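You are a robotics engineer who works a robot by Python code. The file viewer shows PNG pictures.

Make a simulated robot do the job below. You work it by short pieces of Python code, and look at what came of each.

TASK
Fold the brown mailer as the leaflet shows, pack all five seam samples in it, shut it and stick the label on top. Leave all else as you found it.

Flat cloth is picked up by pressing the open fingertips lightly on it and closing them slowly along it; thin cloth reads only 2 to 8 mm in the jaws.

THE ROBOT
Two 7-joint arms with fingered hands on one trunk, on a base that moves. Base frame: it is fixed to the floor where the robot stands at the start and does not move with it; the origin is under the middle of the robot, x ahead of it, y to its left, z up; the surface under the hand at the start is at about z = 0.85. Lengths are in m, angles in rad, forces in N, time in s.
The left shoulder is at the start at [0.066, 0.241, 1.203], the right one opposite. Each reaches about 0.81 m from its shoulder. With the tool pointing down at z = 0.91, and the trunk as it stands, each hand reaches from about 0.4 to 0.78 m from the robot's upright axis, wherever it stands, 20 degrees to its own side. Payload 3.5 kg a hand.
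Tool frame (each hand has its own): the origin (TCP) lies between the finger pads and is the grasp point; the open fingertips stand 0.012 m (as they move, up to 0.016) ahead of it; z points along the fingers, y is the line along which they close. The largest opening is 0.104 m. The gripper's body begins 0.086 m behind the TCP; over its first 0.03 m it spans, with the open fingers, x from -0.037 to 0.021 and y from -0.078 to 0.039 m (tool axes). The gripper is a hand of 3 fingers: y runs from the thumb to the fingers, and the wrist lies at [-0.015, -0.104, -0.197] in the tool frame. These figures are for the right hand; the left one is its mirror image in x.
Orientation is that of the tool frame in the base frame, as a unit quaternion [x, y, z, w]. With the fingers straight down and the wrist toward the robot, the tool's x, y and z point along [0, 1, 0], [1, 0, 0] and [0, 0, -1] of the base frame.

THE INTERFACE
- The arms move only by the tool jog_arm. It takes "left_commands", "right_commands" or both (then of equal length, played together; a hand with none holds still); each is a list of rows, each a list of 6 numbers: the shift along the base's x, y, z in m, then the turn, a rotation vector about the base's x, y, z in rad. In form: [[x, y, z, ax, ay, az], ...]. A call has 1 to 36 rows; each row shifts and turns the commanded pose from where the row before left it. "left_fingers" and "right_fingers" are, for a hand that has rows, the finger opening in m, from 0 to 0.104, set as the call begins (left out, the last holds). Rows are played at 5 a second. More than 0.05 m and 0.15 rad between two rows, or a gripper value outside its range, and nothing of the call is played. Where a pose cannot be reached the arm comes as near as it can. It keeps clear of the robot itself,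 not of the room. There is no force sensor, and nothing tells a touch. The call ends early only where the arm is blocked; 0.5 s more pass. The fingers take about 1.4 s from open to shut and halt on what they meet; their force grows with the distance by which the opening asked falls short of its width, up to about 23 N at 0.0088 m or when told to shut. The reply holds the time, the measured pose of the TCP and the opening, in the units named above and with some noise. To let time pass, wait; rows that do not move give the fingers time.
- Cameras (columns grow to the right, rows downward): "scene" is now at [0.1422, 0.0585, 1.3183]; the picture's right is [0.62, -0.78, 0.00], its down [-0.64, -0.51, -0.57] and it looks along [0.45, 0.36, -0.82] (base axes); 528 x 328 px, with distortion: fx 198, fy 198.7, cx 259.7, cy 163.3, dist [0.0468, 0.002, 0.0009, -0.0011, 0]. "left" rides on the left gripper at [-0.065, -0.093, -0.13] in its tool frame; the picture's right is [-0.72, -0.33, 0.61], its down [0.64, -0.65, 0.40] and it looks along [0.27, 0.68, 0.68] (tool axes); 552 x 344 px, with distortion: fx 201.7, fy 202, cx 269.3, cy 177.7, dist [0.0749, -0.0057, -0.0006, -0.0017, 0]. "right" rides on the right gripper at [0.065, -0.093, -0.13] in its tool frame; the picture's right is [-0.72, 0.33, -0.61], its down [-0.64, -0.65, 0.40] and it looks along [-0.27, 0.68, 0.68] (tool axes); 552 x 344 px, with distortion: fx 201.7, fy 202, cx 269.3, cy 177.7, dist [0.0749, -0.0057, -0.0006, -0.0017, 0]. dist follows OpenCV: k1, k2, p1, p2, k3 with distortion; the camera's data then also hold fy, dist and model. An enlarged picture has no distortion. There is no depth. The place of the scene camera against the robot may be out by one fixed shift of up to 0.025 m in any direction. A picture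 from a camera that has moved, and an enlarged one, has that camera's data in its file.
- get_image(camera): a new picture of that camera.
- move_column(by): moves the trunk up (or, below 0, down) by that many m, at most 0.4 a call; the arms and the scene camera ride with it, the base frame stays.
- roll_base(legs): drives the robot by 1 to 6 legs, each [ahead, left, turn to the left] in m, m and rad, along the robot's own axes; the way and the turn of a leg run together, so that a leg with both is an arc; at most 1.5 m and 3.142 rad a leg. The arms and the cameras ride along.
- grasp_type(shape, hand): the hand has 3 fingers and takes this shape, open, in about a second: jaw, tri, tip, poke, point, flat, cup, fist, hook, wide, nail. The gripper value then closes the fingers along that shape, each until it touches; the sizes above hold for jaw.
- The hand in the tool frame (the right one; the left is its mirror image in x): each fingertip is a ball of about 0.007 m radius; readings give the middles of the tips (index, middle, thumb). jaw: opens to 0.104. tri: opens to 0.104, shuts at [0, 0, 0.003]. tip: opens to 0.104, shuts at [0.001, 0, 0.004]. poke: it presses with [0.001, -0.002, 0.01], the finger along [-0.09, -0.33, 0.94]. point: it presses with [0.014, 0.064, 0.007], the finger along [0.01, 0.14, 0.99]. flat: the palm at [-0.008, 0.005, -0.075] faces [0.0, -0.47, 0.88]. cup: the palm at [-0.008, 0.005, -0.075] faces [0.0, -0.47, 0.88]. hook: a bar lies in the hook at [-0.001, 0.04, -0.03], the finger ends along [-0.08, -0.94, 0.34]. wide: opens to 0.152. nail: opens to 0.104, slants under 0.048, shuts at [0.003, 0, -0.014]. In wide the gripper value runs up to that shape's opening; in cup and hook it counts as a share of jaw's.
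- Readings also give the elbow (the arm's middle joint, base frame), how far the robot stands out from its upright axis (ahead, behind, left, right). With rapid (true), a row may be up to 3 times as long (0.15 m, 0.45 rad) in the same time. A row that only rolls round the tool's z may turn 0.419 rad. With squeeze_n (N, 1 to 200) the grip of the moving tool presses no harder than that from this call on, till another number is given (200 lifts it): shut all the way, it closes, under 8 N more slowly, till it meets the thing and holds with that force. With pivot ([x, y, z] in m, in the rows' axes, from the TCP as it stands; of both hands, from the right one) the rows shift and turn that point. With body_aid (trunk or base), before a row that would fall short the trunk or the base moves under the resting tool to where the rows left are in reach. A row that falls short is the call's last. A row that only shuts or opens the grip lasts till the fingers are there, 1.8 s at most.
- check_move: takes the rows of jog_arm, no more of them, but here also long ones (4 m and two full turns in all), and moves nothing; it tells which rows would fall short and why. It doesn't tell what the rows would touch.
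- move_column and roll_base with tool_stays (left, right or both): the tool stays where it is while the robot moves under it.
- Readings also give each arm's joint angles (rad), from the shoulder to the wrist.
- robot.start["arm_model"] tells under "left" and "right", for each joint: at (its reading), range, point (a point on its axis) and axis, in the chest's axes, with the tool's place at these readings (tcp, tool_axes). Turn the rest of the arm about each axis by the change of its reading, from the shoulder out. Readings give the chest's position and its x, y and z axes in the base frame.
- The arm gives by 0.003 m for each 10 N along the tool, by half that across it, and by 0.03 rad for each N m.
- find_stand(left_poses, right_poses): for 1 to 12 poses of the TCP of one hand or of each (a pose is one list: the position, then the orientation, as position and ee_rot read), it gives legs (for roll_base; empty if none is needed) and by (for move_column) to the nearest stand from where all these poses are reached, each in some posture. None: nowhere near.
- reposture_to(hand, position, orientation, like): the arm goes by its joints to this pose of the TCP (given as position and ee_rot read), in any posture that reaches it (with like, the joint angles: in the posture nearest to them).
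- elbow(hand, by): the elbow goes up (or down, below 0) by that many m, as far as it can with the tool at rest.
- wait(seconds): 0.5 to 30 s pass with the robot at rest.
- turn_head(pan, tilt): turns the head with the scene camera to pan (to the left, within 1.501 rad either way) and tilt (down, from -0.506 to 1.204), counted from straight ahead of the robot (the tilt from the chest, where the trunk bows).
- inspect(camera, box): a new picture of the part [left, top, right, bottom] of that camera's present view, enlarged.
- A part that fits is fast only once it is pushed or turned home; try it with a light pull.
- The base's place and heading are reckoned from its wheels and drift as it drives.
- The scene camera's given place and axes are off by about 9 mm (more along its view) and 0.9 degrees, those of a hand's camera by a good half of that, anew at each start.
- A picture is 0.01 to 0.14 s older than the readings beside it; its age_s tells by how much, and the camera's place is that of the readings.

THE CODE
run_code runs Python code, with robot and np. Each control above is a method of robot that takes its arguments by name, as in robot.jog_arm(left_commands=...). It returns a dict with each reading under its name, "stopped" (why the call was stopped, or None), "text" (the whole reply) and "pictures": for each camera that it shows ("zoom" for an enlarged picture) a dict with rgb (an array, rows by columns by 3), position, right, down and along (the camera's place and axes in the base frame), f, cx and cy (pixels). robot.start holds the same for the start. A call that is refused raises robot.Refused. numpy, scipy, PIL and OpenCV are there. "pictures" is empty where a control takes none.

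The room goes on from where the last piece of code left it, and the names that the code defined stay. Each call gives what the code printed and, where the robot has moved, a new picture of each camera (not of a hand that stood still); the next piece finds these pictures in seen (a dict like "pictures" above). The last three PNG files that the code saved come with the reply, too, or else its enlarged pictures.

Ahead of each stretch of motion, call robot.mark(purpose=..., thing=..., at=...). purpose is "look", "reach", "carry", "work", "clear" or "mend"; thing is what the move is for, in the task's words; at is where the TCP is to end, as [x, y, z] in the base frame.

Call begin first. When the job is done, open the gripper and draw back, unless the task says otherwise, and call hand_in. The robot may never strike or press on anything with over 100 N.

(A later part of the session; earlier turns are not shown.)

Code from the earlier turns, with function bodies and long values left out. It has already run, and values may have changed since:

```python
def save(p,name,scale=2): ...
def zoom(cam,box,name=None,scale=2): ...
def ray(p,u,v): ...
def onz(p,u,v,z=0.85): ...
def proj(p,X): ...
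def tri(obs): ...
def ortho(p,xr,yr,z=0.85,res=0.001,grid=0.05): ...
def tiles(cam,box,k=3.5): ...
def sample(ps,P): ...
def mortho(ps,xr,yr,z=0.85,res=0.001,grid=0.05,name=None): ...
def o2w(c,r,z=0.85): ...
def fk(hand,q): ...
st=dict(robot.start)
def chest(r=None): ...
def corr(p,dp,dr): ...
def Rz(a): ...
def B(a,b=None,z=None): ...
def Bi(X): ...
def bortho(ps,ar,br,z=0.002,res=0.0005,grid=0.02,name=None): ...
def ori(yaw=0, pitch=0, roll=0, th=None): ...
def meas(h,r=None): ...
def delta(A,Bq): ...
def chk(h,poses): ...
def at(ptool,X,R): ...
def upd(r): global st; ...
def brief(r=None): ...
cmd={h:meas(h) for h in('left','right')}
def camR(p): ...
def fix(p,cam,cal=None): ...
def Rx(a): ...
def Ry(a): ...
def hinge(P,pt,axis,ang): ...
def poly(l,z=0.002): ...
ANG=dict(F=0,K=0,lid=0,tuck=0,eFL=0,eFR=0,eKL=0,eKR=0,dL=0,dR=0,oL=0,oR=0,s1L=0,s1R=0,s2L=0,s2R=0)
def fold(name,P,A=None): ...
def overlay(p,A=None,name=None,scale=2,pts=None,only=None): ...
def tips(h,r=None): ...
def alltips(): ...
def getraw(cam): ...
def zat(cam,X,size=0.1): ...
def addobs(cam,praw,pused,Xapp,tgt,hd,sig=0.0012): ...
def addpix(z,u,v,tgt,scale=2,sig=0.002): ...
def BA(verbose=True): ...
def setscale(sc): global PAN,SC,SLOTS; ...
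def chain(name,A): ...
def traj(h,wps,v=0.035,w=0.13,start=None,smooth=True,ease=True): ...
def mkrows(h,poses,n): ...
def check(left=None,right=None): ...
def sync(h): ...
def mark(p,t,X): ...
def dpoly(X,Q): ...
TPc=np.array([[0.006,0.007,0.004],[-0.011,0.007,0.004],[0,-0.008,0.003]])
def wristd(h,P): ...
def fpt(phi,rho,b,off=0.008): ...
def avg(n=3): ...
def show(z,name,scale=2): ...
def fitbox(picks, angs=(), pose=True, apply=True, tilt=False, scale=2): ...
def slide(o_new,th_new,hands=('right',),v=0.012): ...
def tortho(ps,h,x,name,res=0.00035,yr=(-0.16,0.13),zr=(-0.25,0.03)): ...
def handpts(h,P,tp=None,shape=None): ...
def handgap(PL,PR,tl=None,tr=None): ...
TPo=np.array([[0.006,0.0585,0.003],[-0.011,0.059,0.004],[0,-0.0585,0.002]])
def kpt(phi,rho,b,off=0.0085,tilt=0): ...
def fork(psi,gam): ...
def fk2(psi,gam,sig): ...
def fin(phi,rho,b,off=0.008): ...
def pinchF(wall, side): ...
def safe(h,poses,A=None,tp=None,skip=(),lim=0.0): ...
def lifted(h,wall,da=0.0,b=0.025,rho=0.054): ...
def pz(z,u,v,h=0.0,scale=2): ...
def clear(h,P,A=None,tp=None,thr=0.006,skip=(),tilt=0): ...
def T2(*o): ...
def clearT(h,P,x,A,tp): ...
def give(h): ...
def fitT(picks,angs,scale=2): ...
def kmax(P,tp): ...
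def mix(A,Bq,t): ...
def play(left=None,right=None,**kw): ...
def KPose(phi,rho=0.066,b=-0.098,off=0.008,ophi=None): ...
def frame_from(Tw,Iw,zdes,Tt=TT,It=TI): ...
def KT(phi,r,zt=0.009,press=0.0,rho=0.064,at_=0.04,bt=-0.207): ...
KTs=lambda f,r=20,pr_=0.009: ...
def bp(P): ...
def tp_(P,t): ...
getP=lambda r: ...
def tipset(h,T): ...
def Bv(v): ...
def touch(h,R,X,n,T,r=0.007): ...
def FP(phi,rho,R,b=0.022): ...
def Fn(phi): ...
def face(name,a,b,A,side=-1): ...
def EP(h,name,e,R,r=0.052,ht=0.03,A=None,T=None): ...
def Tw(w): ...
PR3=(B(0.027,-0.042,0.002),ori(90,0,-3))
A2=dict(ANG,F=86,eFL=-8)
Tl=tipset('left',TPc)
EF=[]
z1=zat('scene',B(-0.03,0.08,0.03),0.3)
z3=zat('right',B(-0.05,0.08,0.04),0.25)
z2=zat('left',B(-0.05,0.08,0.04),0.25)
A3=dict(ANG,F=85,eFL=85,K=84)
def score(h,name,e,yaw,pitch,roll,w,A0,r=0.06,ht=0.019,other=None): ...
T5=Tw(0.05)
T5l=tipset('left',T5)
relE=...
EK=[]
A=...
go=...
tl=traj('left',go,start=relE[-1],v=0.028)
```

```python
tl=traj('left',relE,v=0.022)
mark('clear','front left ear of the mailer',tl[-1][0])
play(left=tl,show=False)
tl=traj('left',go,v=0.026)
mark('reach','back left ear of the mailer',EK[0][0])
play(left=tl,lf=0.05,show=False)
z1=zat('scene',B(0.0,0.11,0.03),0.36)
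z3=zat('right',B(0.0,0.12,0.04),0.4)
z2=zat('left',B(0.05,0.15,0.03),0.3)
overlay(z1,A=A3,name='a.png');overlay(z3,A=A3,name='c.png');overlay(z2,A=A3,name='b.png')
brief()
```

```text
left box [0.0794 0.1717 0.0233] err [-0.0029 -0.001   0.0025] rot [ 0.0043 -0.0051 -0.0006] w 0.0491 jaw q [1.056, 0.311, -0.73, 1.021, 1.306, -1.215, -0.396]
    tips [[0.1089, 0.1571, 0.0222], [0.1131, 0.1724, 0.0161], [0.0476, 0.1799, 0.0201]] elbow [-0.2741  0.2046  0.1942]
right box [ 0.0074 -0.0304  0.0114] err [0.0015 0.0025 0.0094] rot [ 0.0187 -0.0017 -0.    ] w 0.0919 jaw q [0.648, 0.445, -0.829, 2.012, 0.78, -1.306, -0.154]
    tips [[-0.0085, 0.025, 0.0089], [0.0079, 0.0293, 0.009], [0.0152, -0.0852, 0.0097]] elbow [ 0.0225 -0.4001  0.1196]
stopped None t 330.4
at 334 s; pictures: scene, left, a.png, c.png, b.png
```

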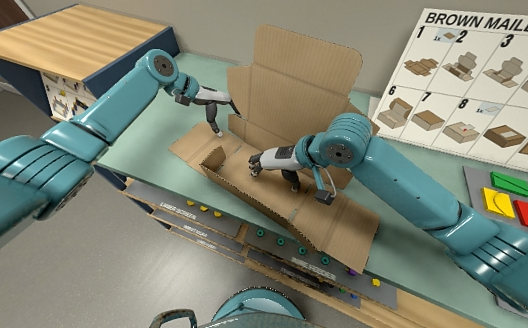

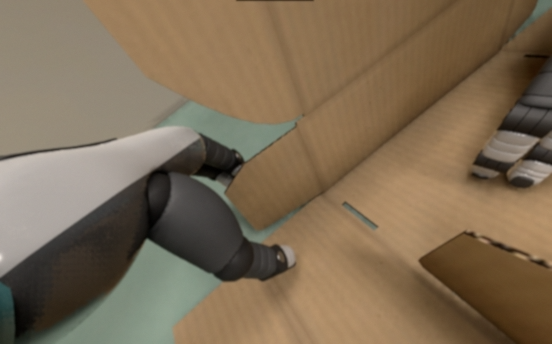

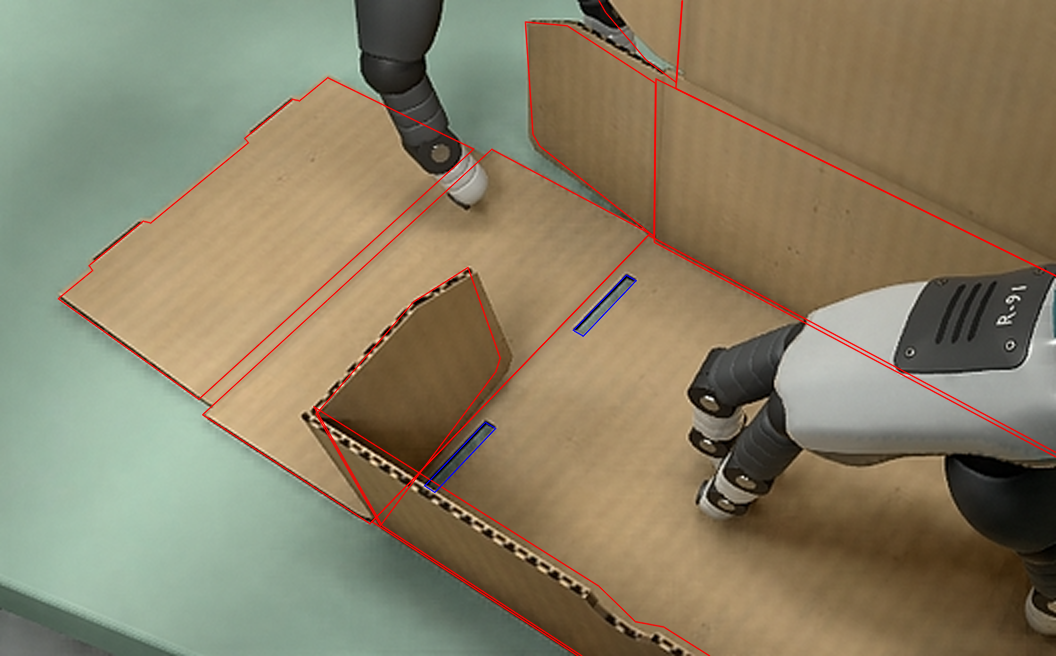

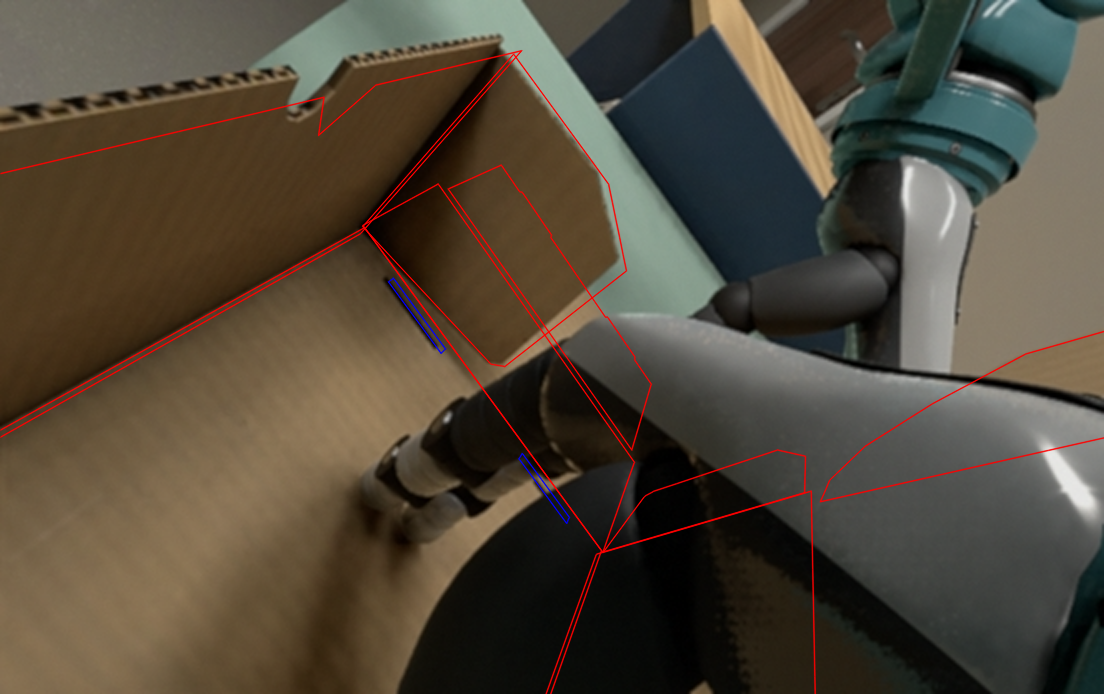

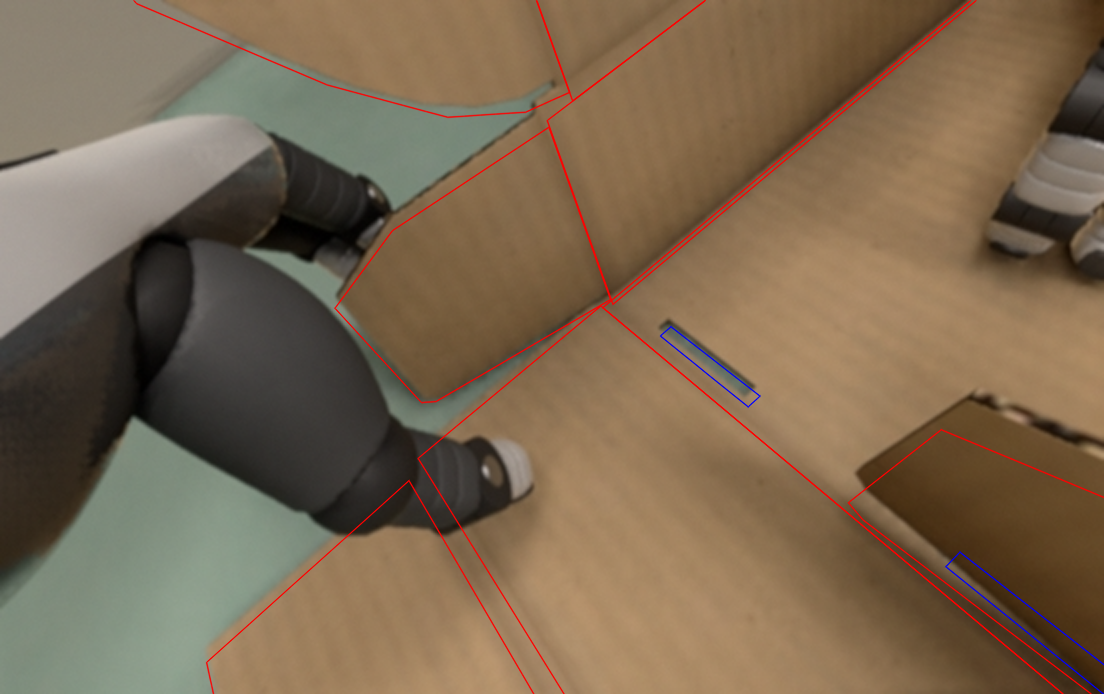

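```python
ANG.update(F=81,eFL=87,K=82.5)
tl=traj('left',EK[1:4],v=0.013)
mark('work','back left ear of the mailer',tl[-1][0])
play(left=tl,show=False)
A=dict(ANG,eKL=46,K=90)
z1=zat('scene',B(0.02,0.11,0.03),0.36)
z2=zat('left',B(0.05,0.15,0.03),0.3)
overlay(z1,A=A,name='a.png');overlay(z2,A=A,name='b.png')
brief()
```

```text
left box [0.0127 0.1795 0.0291] err [-0.0021  0.0007  0.0015] rot [ 0.0014 -0.0052  0.0021] w 0.0489 jaw q [0.958, 0.442, -0.641, 1.136, 1.492, -1.372, -0.552]
    tips [[0.0386, 0.161, 0.0289], [0.0462, 0.1743, 0.0226], [-0.0175, 0.192, 0.0244]] elbow [-0.3151  0.2216  0.1785]
right box [ 0.0078 -0.0306  0.0114] err [0.0019 0.0023 0.0094] rot [ 0.0187 -0.0017 -0.    ] w 0.0911 jaw q [0.648, 0.447, -0.829, 2.012, 0.78, -1.307, -0.154]
    tips [[-0.008, 0.0248, 0.0089], [0.0084, 0.0291, 0.009], [0.0157, -0.0853, 0.0097]] elbow [ 0.0225 -0.4001  0.1196]
stopped None t 336.2
at 339 s; pictures: scene, left, a.png, b.png
```

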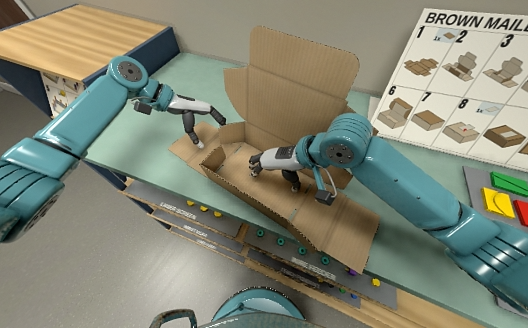

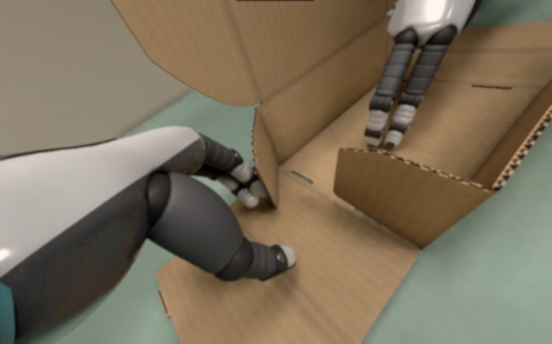

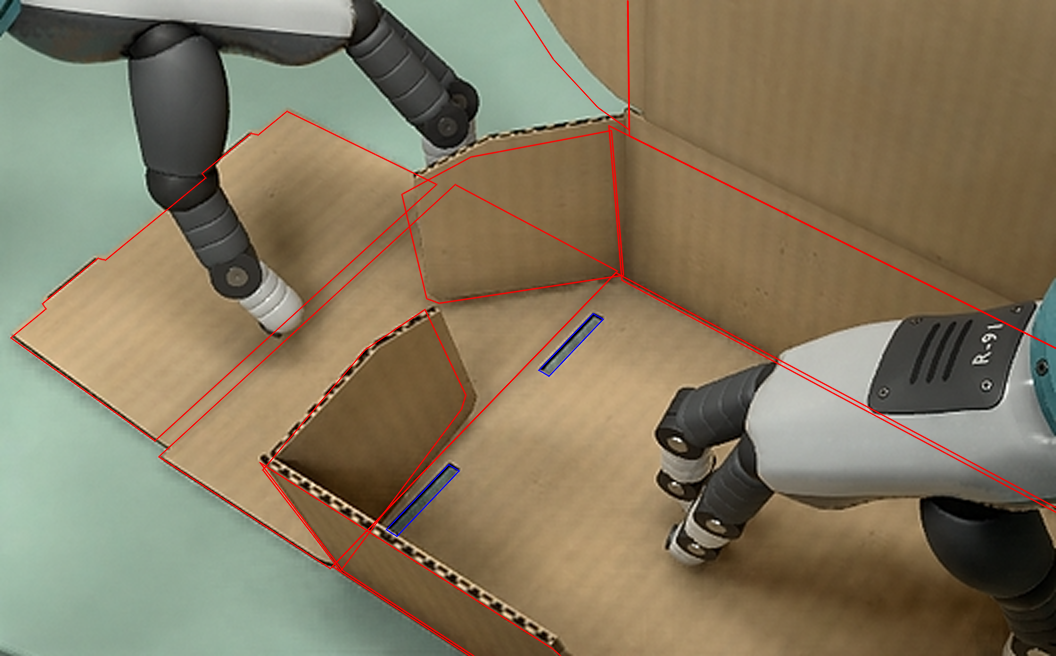

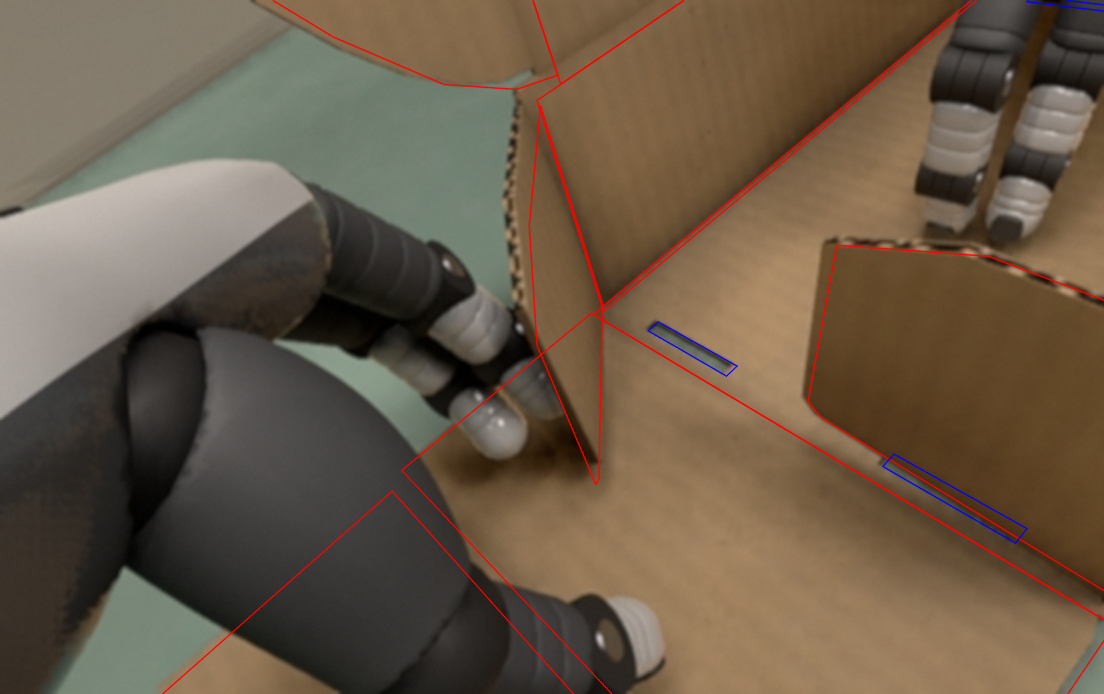

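```python
A3=dict(ANG,K=83)
def ek(e,R,r,ht,w): 
    return EP('left','eKL',e,R,r,ht=ht,A=A3,T=Tw(w)[:2])[0]
pa=[ek(52,ori(-27,5,-25),0.055,0.02,.05),ek(56,ori(-31,7,-23),0.051,0.02,.05)]
pb=[ek(63,ori(-36,10,-21),0.053,0.021,.023),ek(70,ori(-42,14,-18),0.054,0.022,.008),ek(78,ori(-48,18,-14),0.055,0.022,0)]
rest=[EP('left','eKL',e,R,r,ht=ht,A=A3)[0] for e,R,r,ht in [(95,ori(-62,28,-3),0.057,0.024),(116,ori(-74,28,7),0.058,0.024),(135,ori(-82,24,11),0.058,0.022),(151,ori(-85,21,13),0.06,0.021)]]
tl=pb+traj('left',rest,start=pb[-1],v=0.014,ease=False)
for p in pa+tl: print(bp(p)[0],round(wristd('left',p),3))
print(clear('left',rest[-1],dict(A3,eKL=151),tp=Tl,thr=0.01),handgap(rest[-1],cmd['right'],Tl,TPo))
mark('work','back left ear of the mailer',tl[-1][0])
play(left=pa,show=False)
play(left=tl,lf=0.0,show=False)
A=dict(ANG,eKL=148,K=79)
z1=zat('scene',B(0.02,0.08,0.03),0.36)
z2=zat('left',B(0.05,0.08,0.03),0.3)
overlay(z1,A=A,name='a.png');overlay(z2,A=A,name='b.png')
brief()
```

```text
[0.0162, 0.1746, 0.027] 0.521
[0.0172, 0.1717, 0.0259] 0.522
[0.023, 0.163, 0.0282] 0.524
[0.0243, 0.1546, 0.0303] 0.523
[0.0222, 0.1456, 0.0312] 0.52
[0.0207, 0.1405, 0.0327] 0.521
[0.0196, 0.1342, 0.0339] 0.523
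[0.0188, 0.1269, 0.0342] 0.526
[0.018, 0.1179, 0.0342] 0.527
[0.0184, 0.1076, 0.034] 0.527
[0.0216, 0.0965, 0.0328] 0.529
[0.0261, 0.0849, 0.0308] 0.529
[0.0326, 0.0742, 0.0295] 0.527
{'finger/eKL': 0.002} (0.032, 'finger', 'finger')
left box [0.0319 0.0726 0.0312] err [-0.0007 -0.0016  0.0017] rot [-0.0018 -0.0051 -0.0023] w 0.0 jaw q [0.948, 0.234, -0.648, 1.084, 1.635, -1.58, -1.705]
    tips [[0.0266, 0.0688, 0.0274], [0.0446, 0.0739, 0.0325], [0.0342, 0.0749, 0.0303]] elbow [-0.2724  0.1786  0.1668]
right box [ 0.0077 -0.0307  0.0115] err [0.0017 0.0022 0.0095] rot [ 0.0207 -0.0013 -0.002 ] w 0.0912 jaw q [0.646, 0.447, -0.827, 2.014, 0.78, -1.304, -0.154]
    tips [[-0.0081, 0.0247, 0.0091], [0.0083, 0.029, 0.0092], [0.0154, -0.0855, 0.0097]] elbow [ 0.0225 -0.4015  0.1177]
stopped None t 343.2
at 346 s; pictures: scene, left, a.png, b.png
```

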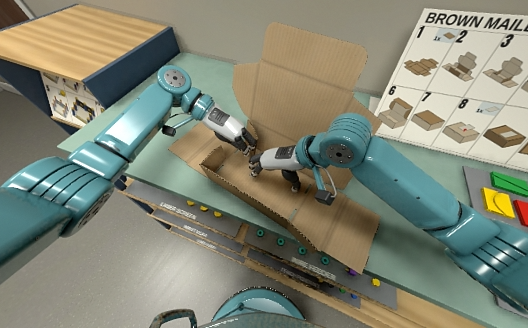

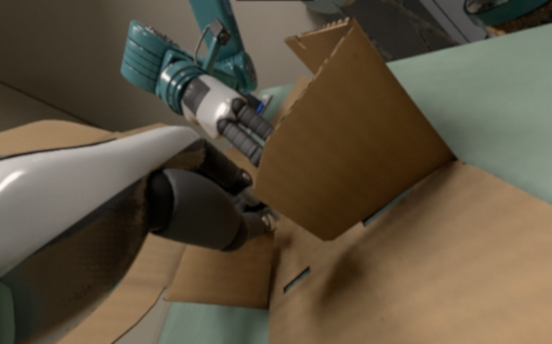

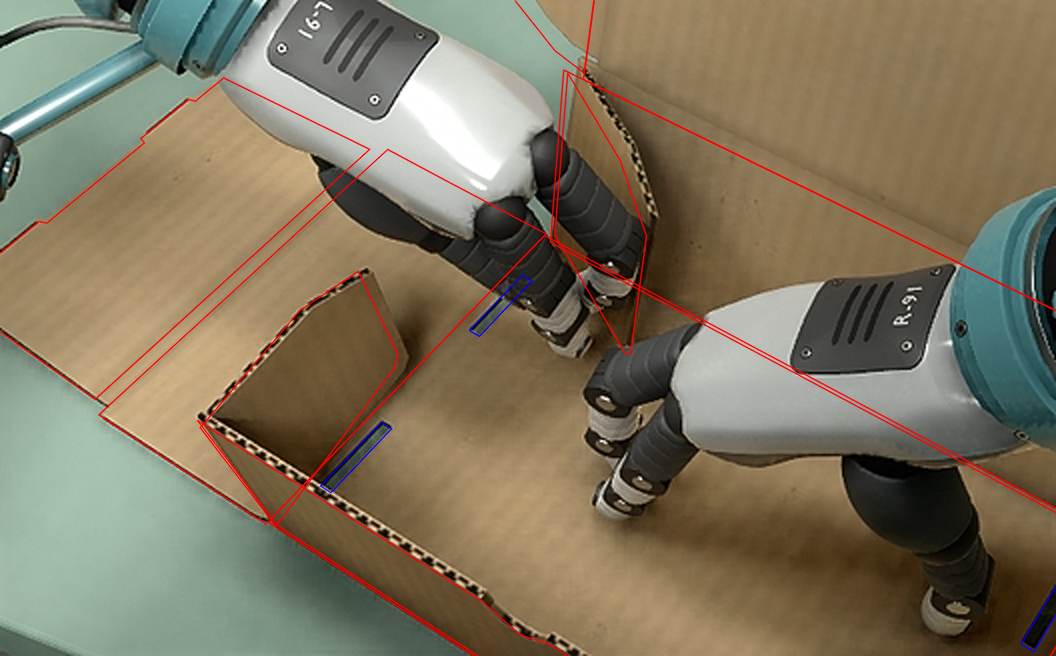

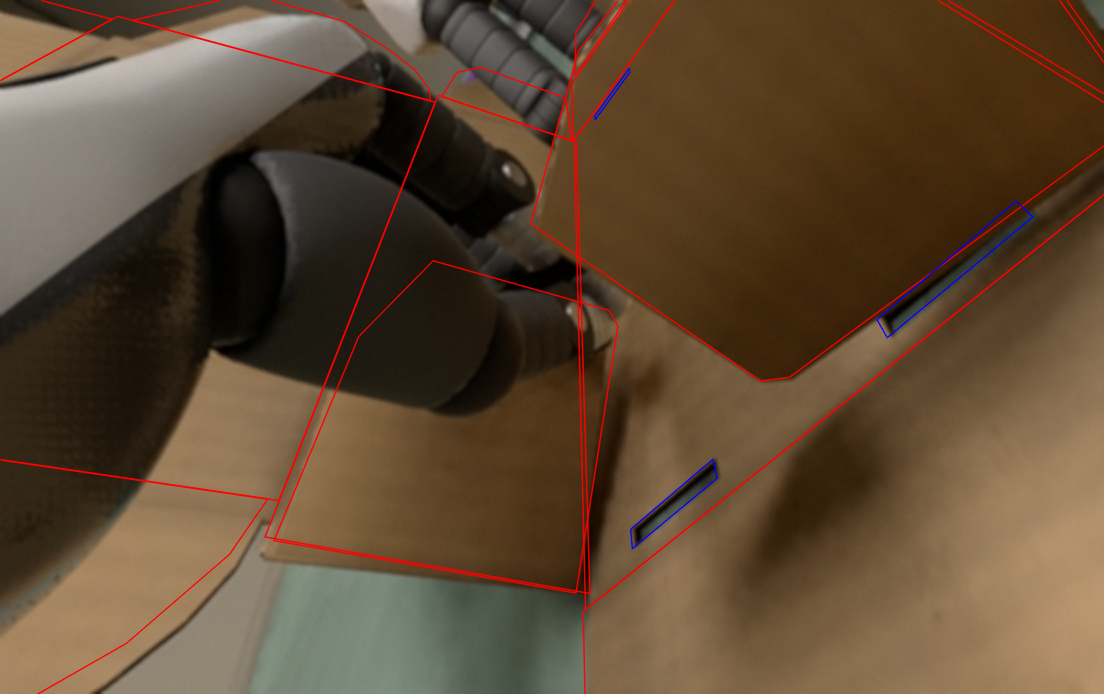

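```python
relK=[EP('left','eKL',e,R,r,ht=ht,A=A3)[0] for e,R,r,ht in [(128,ori(-80,24,10),0.058,0.024),(100,ori(-70,24,3),0.057,0.028),(70,ori(-60,20,-3),0.058,0.036)]]
tl=traj('left',relK,v=0.024)
mark('clear','back left ear of the mailer',tl[-1][0])
play(left=tl,show=False)
mark('reach','right ears of the mailer',cmd['right'][0]+[0,0,0.07])
upd(robot.move_column(by=0.07)); print(st['stopped'])
sync('left');sync('right');brief()
print(st['chest position'],st['chest axes'])
A=dict(ANG,eKL=85,K=80)
z1=zat('scene',B(0.02,0.0,0.05),0.7)
z2=zat('left',B(0.03,0.08,0.03),0.35)
z3=zat('right',B(0.0,-0.05,0.03),0.4)
overlay(z1,A=A,name='a.png');overlay(z2,A=A,name='b.png');overlay(z3,A=A,name='c.png')
```

```text
None
left box [0.0294 0.1527 0.1172] err [0. 0. 0.] rot [0. 0. 0.] w 0.0 jaw q [0.948, 0.229, -0.377, 0.918, 1.431, -1.606, -1.365]
    tips [[0.0254, 0.1465, 0.115], [0.0412, 0.1572, 0.1147], [0.0302, 0.1555, 0.1157]] elbow [-0.2816  0.1797  0.2523]
right box [ 0.008  -0.0321  0.0735] err [0. 0. 0.] rot [0. 0. 0.] w 0.1029 jaw q [0.667, 0.461, -0.888, 1.932, 0.819, -1.253, -0.157]
    tips [[-0.0078, 0.0233, 0.07], [0.0086, 0.0276, 0.07], [0.0184, -0.0907, 0.0718]] elbow [ 0.0222 -0.4036  0.1999]
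stopped None t 349.8
[0.0121, 0.1465, 1.2752] [[0.9411, 0.3287, -0.0787], [-0.3297, 0.9441, -0.0001], [0.0743, 0.026, 0.9969]]
at 350 s; pictures: scene, right, left, a.png, b.png, c.png
```

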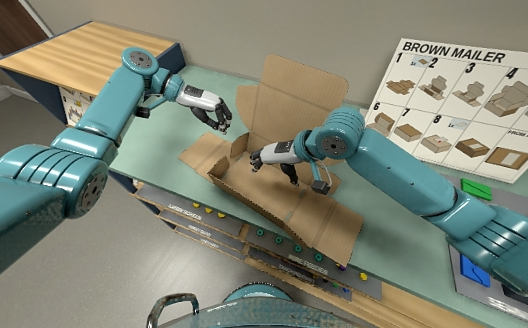

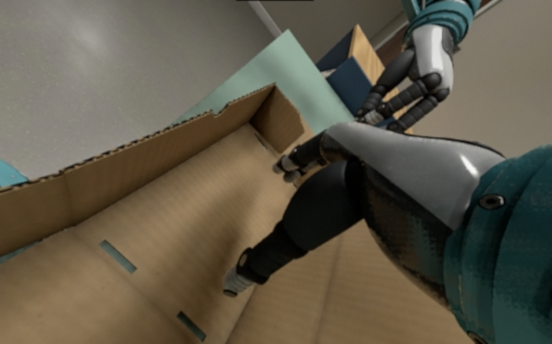

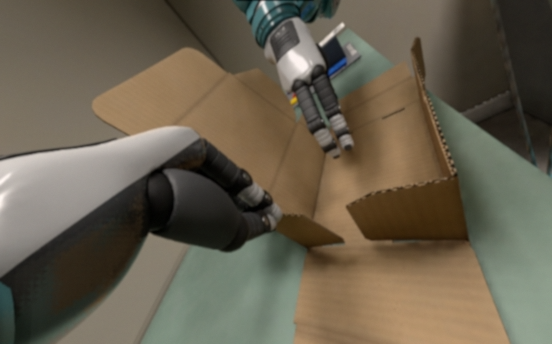

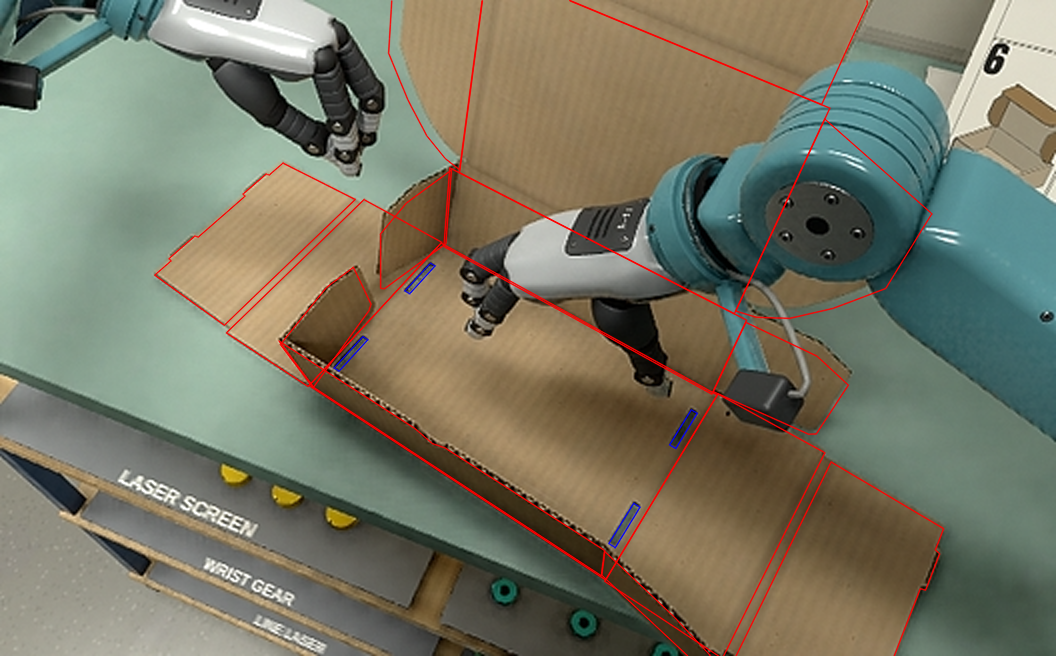

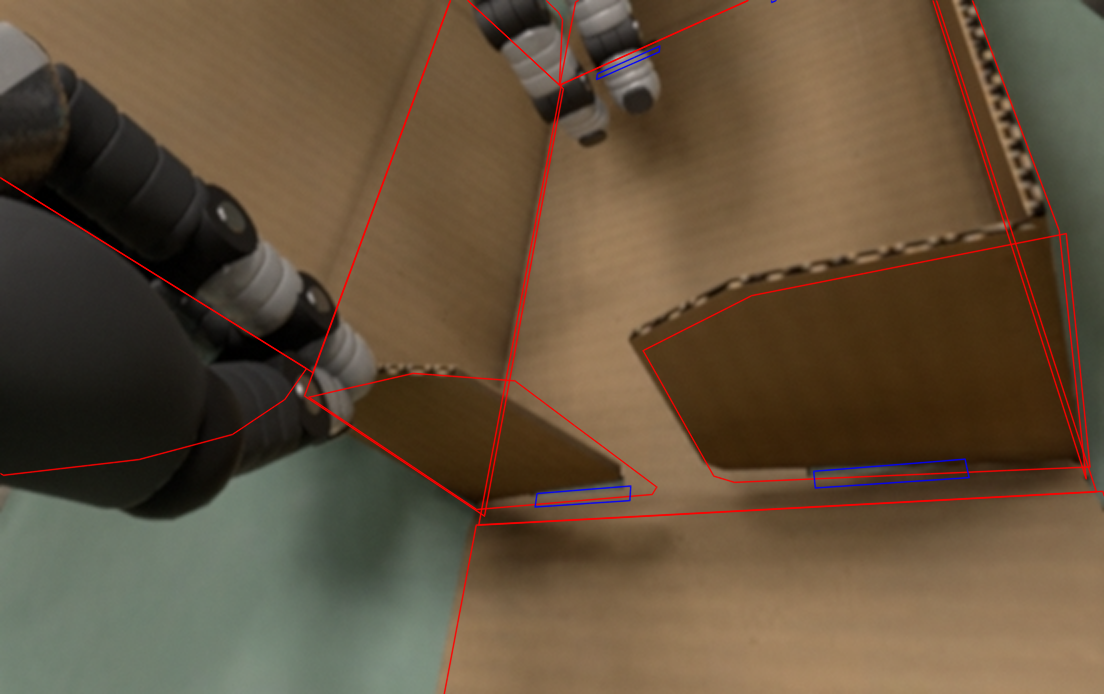

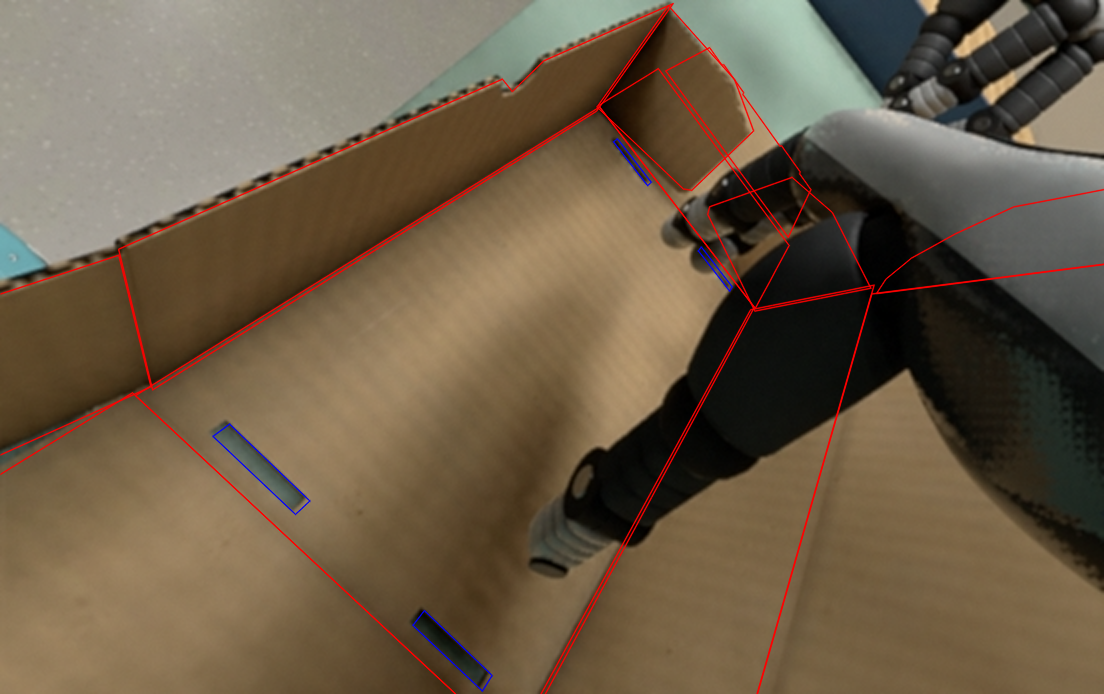

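```python
pk2=[(z1,852,372,'eKR',138,-189),(z1,381,217,'eKL',138,189),(z1,379,277,'eKL',84,189),(z2,457,369,'eKL',138,189),(z2,623,470,'eKL',84,189),(z1,455,163,'K',155.5,116.5)]
fitbox(pk2,angs=('K','eKL','eKR'),pose=False)
print(bp(relK[-1]))
cmd['left']=(relK[-1][0]+[0,0,0.07],relK[-1][1]); cmd['right']=(PR3[0]+[0,0,0.07],PR3[1]); brief()
ANG.update(F=81,eFR=-8,lid=-4)
T9=Tw(0.09); T9l=tipset('left',T9)
PLh=(B(-0.002,0.047,0.002),ori(-42,0,0))
print('Lhold',Bi(PLh[0]+(PLh[1]@T9l.T).T).round(3).tolist(),wristd('left',PLh),clear('left',PLh,ANG,tp=T9l,thr=0.015))
A3=dict(ANG,K=81)
def ekr(e,R,r,ht,w): 
    return EP('right','eKR',e,R,r,ht=ht,A=A3,T=Tw(w)[:2] if w>0 else TPc)
EKR=[]
for e,R,r,ht,w in [(-26,ori(24,0,20),0.061,0.019,.05),(0,ori(24,0,22),0.06,0.019,.05),(25,ori(26,0,24),0.058,0.019,.05),(42,ori(30,3,24),0.054,0.02,.05),(54,ori(35,6,22),0.051,0.02,.05),(62,ori(40,10,20),0.053,0.021,.023),(70,ori(46,14,17),0.054,0.022,.008),(78,ori(52,18,13),0.055,0.022,0),(95,ori(66,28,3),0.057,0.024,0),(116,ori(78,28,-7),0.058,0.023,0),(135,ori(84,24,-12),0.058,0.021,0),(151,ori(87,21,-15),0.06,0.02,0)]:
    P,A=ekr(e,R,r,ht,w); EKR.append(P); Th=Tw(w)
    print(e,bp(P)[0],Bi(P[0]+(P[1]@Th.T).T)[:,2].round(3).tolist(),round(wristd('right',P),3),clear('right',P,A,tp=Th,thr=0.007),handgap(PLh,P,T9l,Th))
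goR=[(B(0.008,-0.10,0.066),ori(78,3,3)),(B(0.022,-0.18,0.048),ori(52,3,12)),(B(0.058,-0.224,0.029),ori(30,1,18)),(B(0.088,-0.2,0.022),ori(24,0,20)),EKR[0]]
tr=traj('right',goR,v=0.032)
for p in tr: print(bp(p)[0],round(wristd('right',p),3),clear('right',p,ANG,tp=T5,thr=0.008))
goL=[(B(0.015,0.12,0.115),ori(-52,10,-2)),(B(0.0,0.06,0.095),ori(-44,2,0)),(B(-0.002,0.047,0.05),PLh[1]),(B(-0.002,0.047,0.018),PLh[1])]
tl=traj('left',goL,v=0.026)+[(B(-0.002,0.047,z),PLh[1]) for z in (0.009,0.004,0.002)]
for i,p in enumerate(tl): print(bp(p)[0],round(wristd('left',p),3),clear('left',p,ANG,tp=T9l,thr=0.008),handgap(p,tr[min(i,len(tr)-1)],T9l,TPo))
check(left=tl,right=tr+traj('right',EKR[1:],start=EKR[0]))
```

```text
move [72.7426 83.5795] turn None  {'K': 72.7, 'eKL': 83.6, 'eKR': -11.9} res mm [0.2 3.4 0.5 2.5 2.1 2. ]
([0.0298, 0.1529, 0.0455], [0.49, -0.8, 0.34], [0.13, -0.32, -0.94])
left box [0.0294 0.1527 0.1172] err [-0.0004 -0.0003  0.0017] rot [-0.0018 -0.0033  0.0002] w 0.0 jaw q [0.948, 0.229, -0.377, 0.918, 1.431, -1.606, -1.365]
    tips [[0.0254, 0.1465, 0.115], [0.0412, 0.1572, 0.1147], [0.0302, 0.1555, 0.1157]] elbow [-0.2816  0.1797  0.2523]
right box [ 0.008  -0.0321  0.0735] err [0.0021 0.0008 0.0015] rot [ 0.0003 -0.0017 -0.0005] w 0.1029 jaw q [0.667, 0.461, -0.888, 1.932, 0.819, -1.253, -0.157]
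    tips [[-0.0078, 0.0233, 0.07], [0.0086, 0.0276, 0.07], [0.0184, -0.0907, 0.0718]] elbow [ 0.0222 -0.4036  0.1999]
stopped None t 349.8
Lhold [[0.033, 0.008, -0.002], [0.044, 0.02, -0.002], [-0.041, 0.082, -0.0]] 0.4624876919403193 {'thumb/base': -0.0, 'finger/base': 0.002, 'thumb/table': 0.003, 'finger/table': 0.005}
-26 [0.0836, -0.1786, 0.019] [0.017, 0.011, 0.017] 0.323 {'finger/eKR': -0.001} (0.173, 'finger', 'finger')
0 [0.0616, -0.1875, 0.0225] [0.021, 0.015, 0.02] 0.306 {'finger/eKR': 0.004} (0.173, 'finger', 'finger')
25 [0.0393, -0.1873, 0.0262] [0.025, 0.018, 0.024] 0.294 {'finger/eKR': 0.005} (0.165, 'finger', 'finger')
42 [0.0271, -0.1808, 0.0277] [0.028, 0.021, 0.024] 0.29 {'finger/eKR': 0.004} (0.155, 'finger', 'finger')
54 [0.0208, -0.175, 0.0272] [0.029, 0.022, 0.022] 0.289 {'finger/eKR': 0.003} (0.146, 'finger', 'finger')
62 [0.0253, -0.1648, 0.0294] [0.031, 0.025, 0.024] 0.294 {'finger/eKR': 0.002} (0.14, 'finger', 'finger')
70 [0.0256, -0.1551, 0.0317] [0.032, 0.027, 0.027] 0.298 {'finger/eKR': -0.001} (0.133, 'finger', 'finger')
78 [0.0278, -0.1448, 0.0337] [0.033, 0.03, 0.029] 0.303 {'finger/eKR': -0.004} (0.125, 'finger', 'finger')
95 [0.0202, -0.1275, 0.0361] [0.036, 0.035, 0.03] 0.318 {'finger/eKR': -0.003} (0.109, 'finger', 'finger')
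116 [0.0199, -0.1057, 0.0349] [0.034, 0.036, 0.029] 0.332 {'finger/eKR': -0.0} (0.088, 'finger', 'finger')
135 [0.0253, -0.0891, 0.0321] [0.03, 0.034, 0.027] 0.34 {'finger/eKR': 0.001} (0.07, 'finger', 'finger')
151 [0.0337, -0.0742, 0.0298] [0.027, 0.031, 0.025] 0.35 {'finger/eKR': 0.003} (0.053, 'finger', 'finger')
[0.0056, -0.0434, 0.0716] 0.366 {}
[0.0055, -0.0644, 0.07] 0.346 {}
[0.0065, -0.0854, 0.0678] 0.328 {}
[0.0089, -0.1064, 0.0651] 0.312 {}
[0.012, -0.1283, 0.0612] 0.3 {}
[0.0157, -0.1503, 0.0561] 0.29 {}
[0.0198, -0.1711, 0.0506] 0.283 {}
[0.0256, -0.1903, 0.045] 0.279 {}
[0.0368, -0.2101, 0.0387] 0.279 {}
[0.0506, -0.223, 0.0323] 0.285 {}
[0.0696, -0.2182, 0.0263] 0.299 {'finger/eKR': 0.004}
[0.0873, -0.1952, 0.0211] 0.319 {}
[0.0836, -0.1786, 0.019] 0.323 {'finger/eKR': 0.004}
[0.0255, 0.1447, 0.1154] 0.53 {} (0.094, 'finger', 'finger')
[0.0176, 0.127, 0.1152] 0.498 {} (0.095, 'finger', 'finger')
[0.0106, 0.1059, 0.1134] 0.472 {} (0.095, 'finger', 'finger')
[0.0043, 0.0806, 0.1067] 0.449 {} (0.087, 'finger', 'finger')
[0.0003, 0.0615, 0.0965] 0.434 {} (0.088, 'finger', 'finger')
[-0.0013, 0.0521, 0.0788] 0.434 {} (0.099, 'finger', 'finger')
[-0.002, 0.0471, 0.0532] 0.44 {} (0.118, 'finger', 'finger')
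[-0.002, 0.047, 0.0299] 0.45 {} (0.142, 'finger', 'finger')
[-0.002, 0.047, 0.018] 0.455 {} (0.169, 'finger', 'finger')
[-0.002, 0.047, 0.009] 0.459 {'thumb/base': 0.007} (0.192, 'finger', 'finger')
[-0.002, 0.047, 0.004] 0.462 {'thumb/base': 0.002, 'finger/base': 0.004, 'thumb/table': 0.005, 'finger/table': 0.007} (0.2, 'finger', 'finger')
[-0.002, 0.047, 0.002] 0.462 {'thumb/base': -0.0, 'finger/base': 0.002, 'thumb/table': 0.003, 'finger/table': 0.005} (0.192, 'finger', 'finger')
left: every row is in reach
right: every row is in reach
at 350 s; pictures: scene
```

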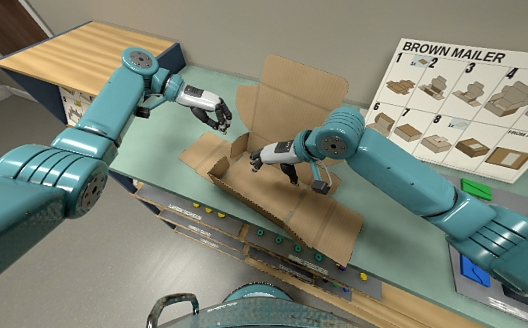

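```python
A3=dict(ANG,K=76)
EKR[0]=ekr(-28,ori(26,0,22),0.061,0.021,.05)[0]
goR=[(B(0.008,-0.10,0.066),ori(78,3,3)),(B(0.022,-0.18,0.05),ori(52,3,12)),(B(0.06,-0.232,0.031),ori(30,1,20)),(B(0.094,-0.21,0.023),ori(26,0,22)),EKR[0]]
tr=traj('right',goR,v=0.03)
for p in tr[-6:]: print(bp(p)[0],round(wristd('right',p),3),clear('right',p,ANG,tp=T5,thr=0.008),Bi(p[0]+(p[1]@T5.T).T)[:,2].round(3).tolist())
mark('reach','back right ear of the mailer',EKR[0][0])
play(left=tl,right=tr,lf=0.09,rf=0.05,show=False)
brief()
z1=zat('scene',B(0.02,-0.03,0.05),0.6)
z3=zat('right',B(0.06,-0.14,0.03),0.3)
overlay(z1,name='a.png');overlay(z3,name='c.png')
```

```text
[0.0344, -0.2089, 0.0426] 0.278 {} [0.042, 0.037, 0.039]
[0.048, -0.227, 0.0364] 0.284 {} [0.035, 0.03, 0.033]
[0.0614, -0.2316, 0.0305] 0.292 {} [0.029, 0.023, 0.028]
[0.0899, -0.2159, 0.0249] 0.318 {} [0.023, 0.017, 0.022]
[0.0915, -0.1951, 0.0197] 0.327 {} [0.018, 0.012, 0.017]
[0.0875, -0.1784, 0.0173] 0.331 {} [0.016, 0.009, 0.015]
left box [-0.0028  0.0458  0.0117] err [-0.0008 -0.0012  0.0097] rot [-0.0092 -0.0196 -0.0066] w 0.0896 jaw q [0.557, 0.225, -0.625, 1.536, 0.888, -1.288, -0.73]
    tips [[0.0308, 0.0057, 0.0085], [0.0418, 0.0195, 0.0083], [-0.0419, 0.0817, 0.0075]] elbow [-0.3488  0.1268  0.1705]
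right box [ 0.0873 -0.1801  0.0172] err [-0.0002 -0.0016 -0.0001] rot [-0.0022  0.0042 -0.0017] w 0.0497 jaw q [-0.052, 0.642, -0.319, 2.135, 0.368, -1.023, 0.876]
    tips [[0.1128, -0.16, 0.0157], [0.1194, -0.1741, 0.0098], [0.0563, -0.1933, 0.0143]] elbow [-0.0918 -0.5518  0.1742]
stopped None t 353.0
at 353 s; pictures: scene, right, left, a.png, c.png
```

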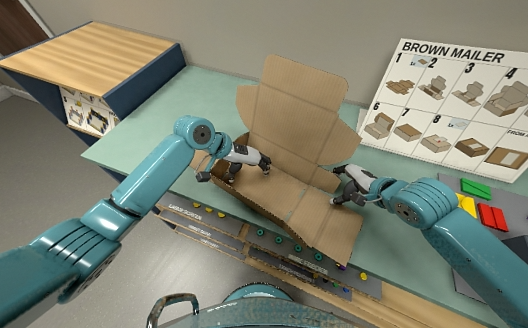

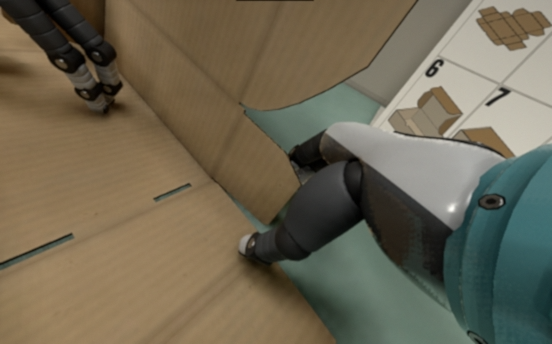

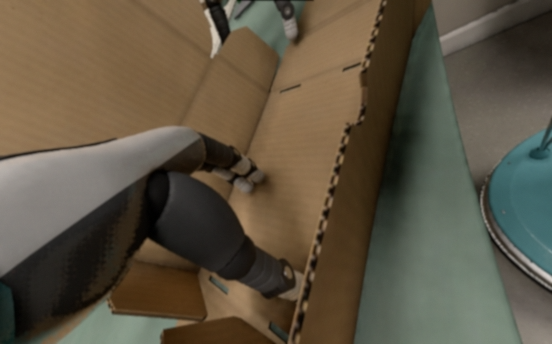

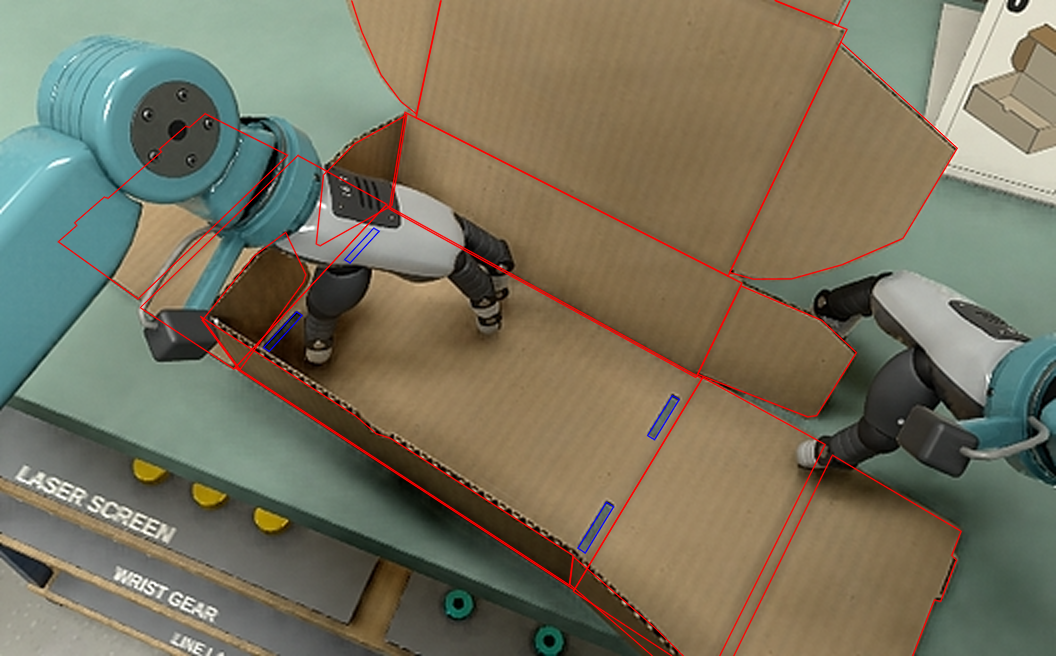

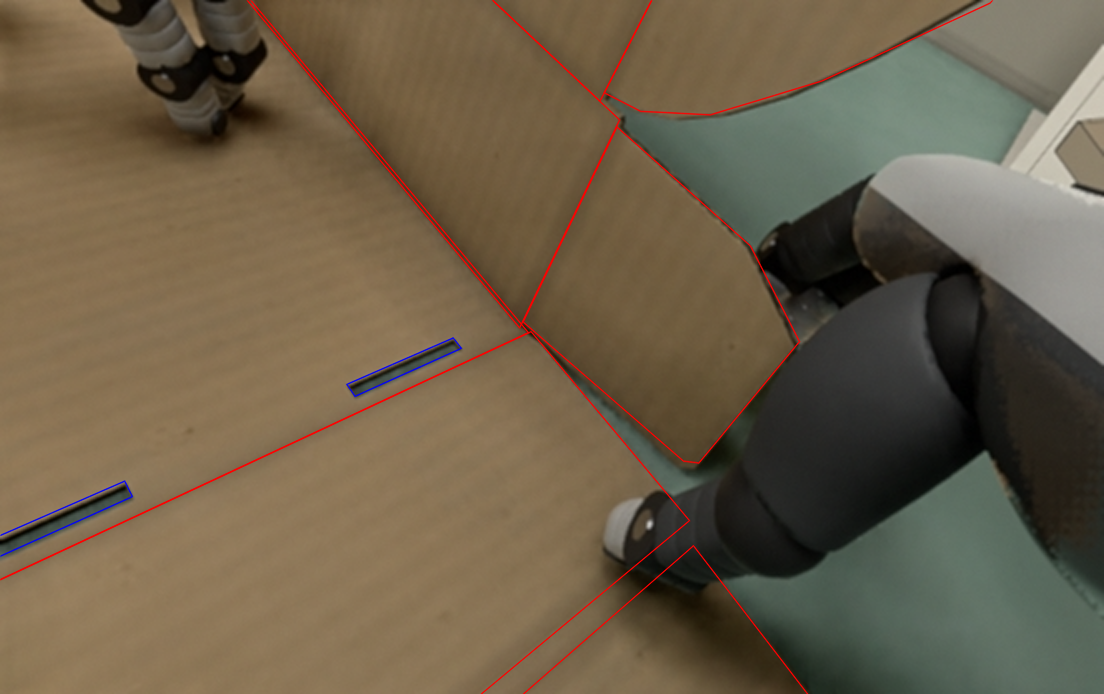

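```python
A3=dict(ANG,K=79)
E=lambda e,R,r,ht,w: ekr(e,R,r,ht,w)[0]
pa=traj('right',[E(0,ori(25,0,22),0.06,0.02,.05),E(25,ori(26,0,24),0.058,0.019,.05),E(42,ori(30,3,24),0.054,0.02,.05),E(54,ori(35,6,22),0.051,0.02,.05)],v=0.013)
pb=[E(62,ori(40,10,20),0.053,0.021,.023),E(70,ori(46,14,17),0.054,0.022,.008),E(78,ori(52,18,13),0.055,0.022,0)]
pb+=traj('right',[E(95,ori(66,28,3),0.057,0.024,0),E(116,ori(78,28,-7),0.057,0.023,0),E(135,ori(84,24,-12),0.058,0.02,0),E(152,ori(87,21,-15),0.061,0.018,0)],start=pb[-1],v=0.014,ease=False)
back=[E(128,ori(82,24,-10),0.058,0.022,0),E(100,ori(78,24,-5),0.057,0.026,0),E(66,ori(78,22,-5),0.058,0.03,0)]
A2=dict(ANG,F=83,eKR=78)
EFR=[]
for e,R,r,ht in [(-26,ori(92,16,-22),0.060,0.018),(0,ori(92,16,-22),0.060,0.018),(22,ori(90,21,-20),0.060,0.019),(48,ori(88,28,-15),0.059,0.020),(68,ori(86,33,-8),0.058,0.022),(90,ori(86,35,0),0.057,0.024),(115,ori(86,33,7),0.057,0.023),(135,ori(88,27,12),0.058,0.021),(151,ori(88,23,14),0.060,0.019)]:
    P,A=EP('right','eFR',e,R,r,ht=ht,A=A2); EFR.append(P)
    print(e,bp(P)[0],round(wristd('right',P),3),clear('right',P,A,tp=TPc,thr=0.006),handgap(cmd['left'],P,T9l,TPc))
go=[(B(-0.02,-0.205,0.036),ori(84,18,-12)),(B(-0.075,-0.222,0.03),ori(90,16,-19)),(B(-0.118,-0.2,0.022),ori(92,16,-22)),EFR[0]]
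tb_=traj('right',back,start=pb[-1],v=0.024)
tg=traj('right',go,start=back[-1],v=0.03)
for p in tg: print(bp(p)[0],round(wristd('right',p),3),clear('right',p,A2,tp=TPc,thr=0.008))
check(right=pa+pb+tb_+tg+traj('right',EFR[1:],start=EFR[0]))
```

```text
-26 [-0.1195, -0.1663, 0.0163] 0.267 {'thumb/eFR': 0.002, 'finger/eFR': 0.004} (0.194, 'finger', 'finger')
0 [-0.0978, -0.1782, 0.0189] 0.264 {'finger/eFR': 0.003} (0.191, 'finger', 'finger')
22 [-0.0756, -0.1807, 0.0225] 0.274 {'finger/eFR': 0.001} (0.184, 'finger', 'finger')
48 [-0.0494, -0.1709, 0.0265] 0.298 {'finger/eFR': -0.001} (0.167, 'finger', 'finger')
68 [-0.0337, -0.1544, 0.0304] 0.32 {'finger/eFR': -0.001} (0.147, 'finger', 'finger')
90 [-0.0249, -0.1316, 0.0336] 0.338 {'finger/eFR': 0.001} (0.123, 'finger', 'finger')
115 [-0.0235, -0.1085, 0.033] 0.349 {'finger/eFR': 0.001} (0.1, 'finger', 'finger')
135 [-0.0285, -0.0889, 0.0308] 0.357 {'finger/eFR': 0.002} (0.078, 'finger', 'finger')
151 [-0.0373, -0.0738, 0.028] 0.36 {'finger/eFR': 0.003} (0.064, 'finger', 'finger')
[0.0258, -0.168, 0.0408] 0.304 {}
[0.0069, -0.1883, 0.0388] 0.288 {}
[-0.0146, -0.2028, 0.0365] 0.273 {}
[-0.0397, -0.2116, 0.0341] 0.261 {}
[-0.0659, -0.2195, 0.0313] 0.251 {'finger/eFR': 0.007}
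[-0.0913, -0.2206, 0.0276] 0.247 {'finger/eFR': 0.007}
[-0.1159, -0.2045, 0.023] 0.251 {}
[-0.1211, -0.1813, 0.0185] 0.26 {}
[-0.1195, -0.1663, 0.0163] 0.267 {}
right: every row is in reach
at 353 s; pictures: scene
```

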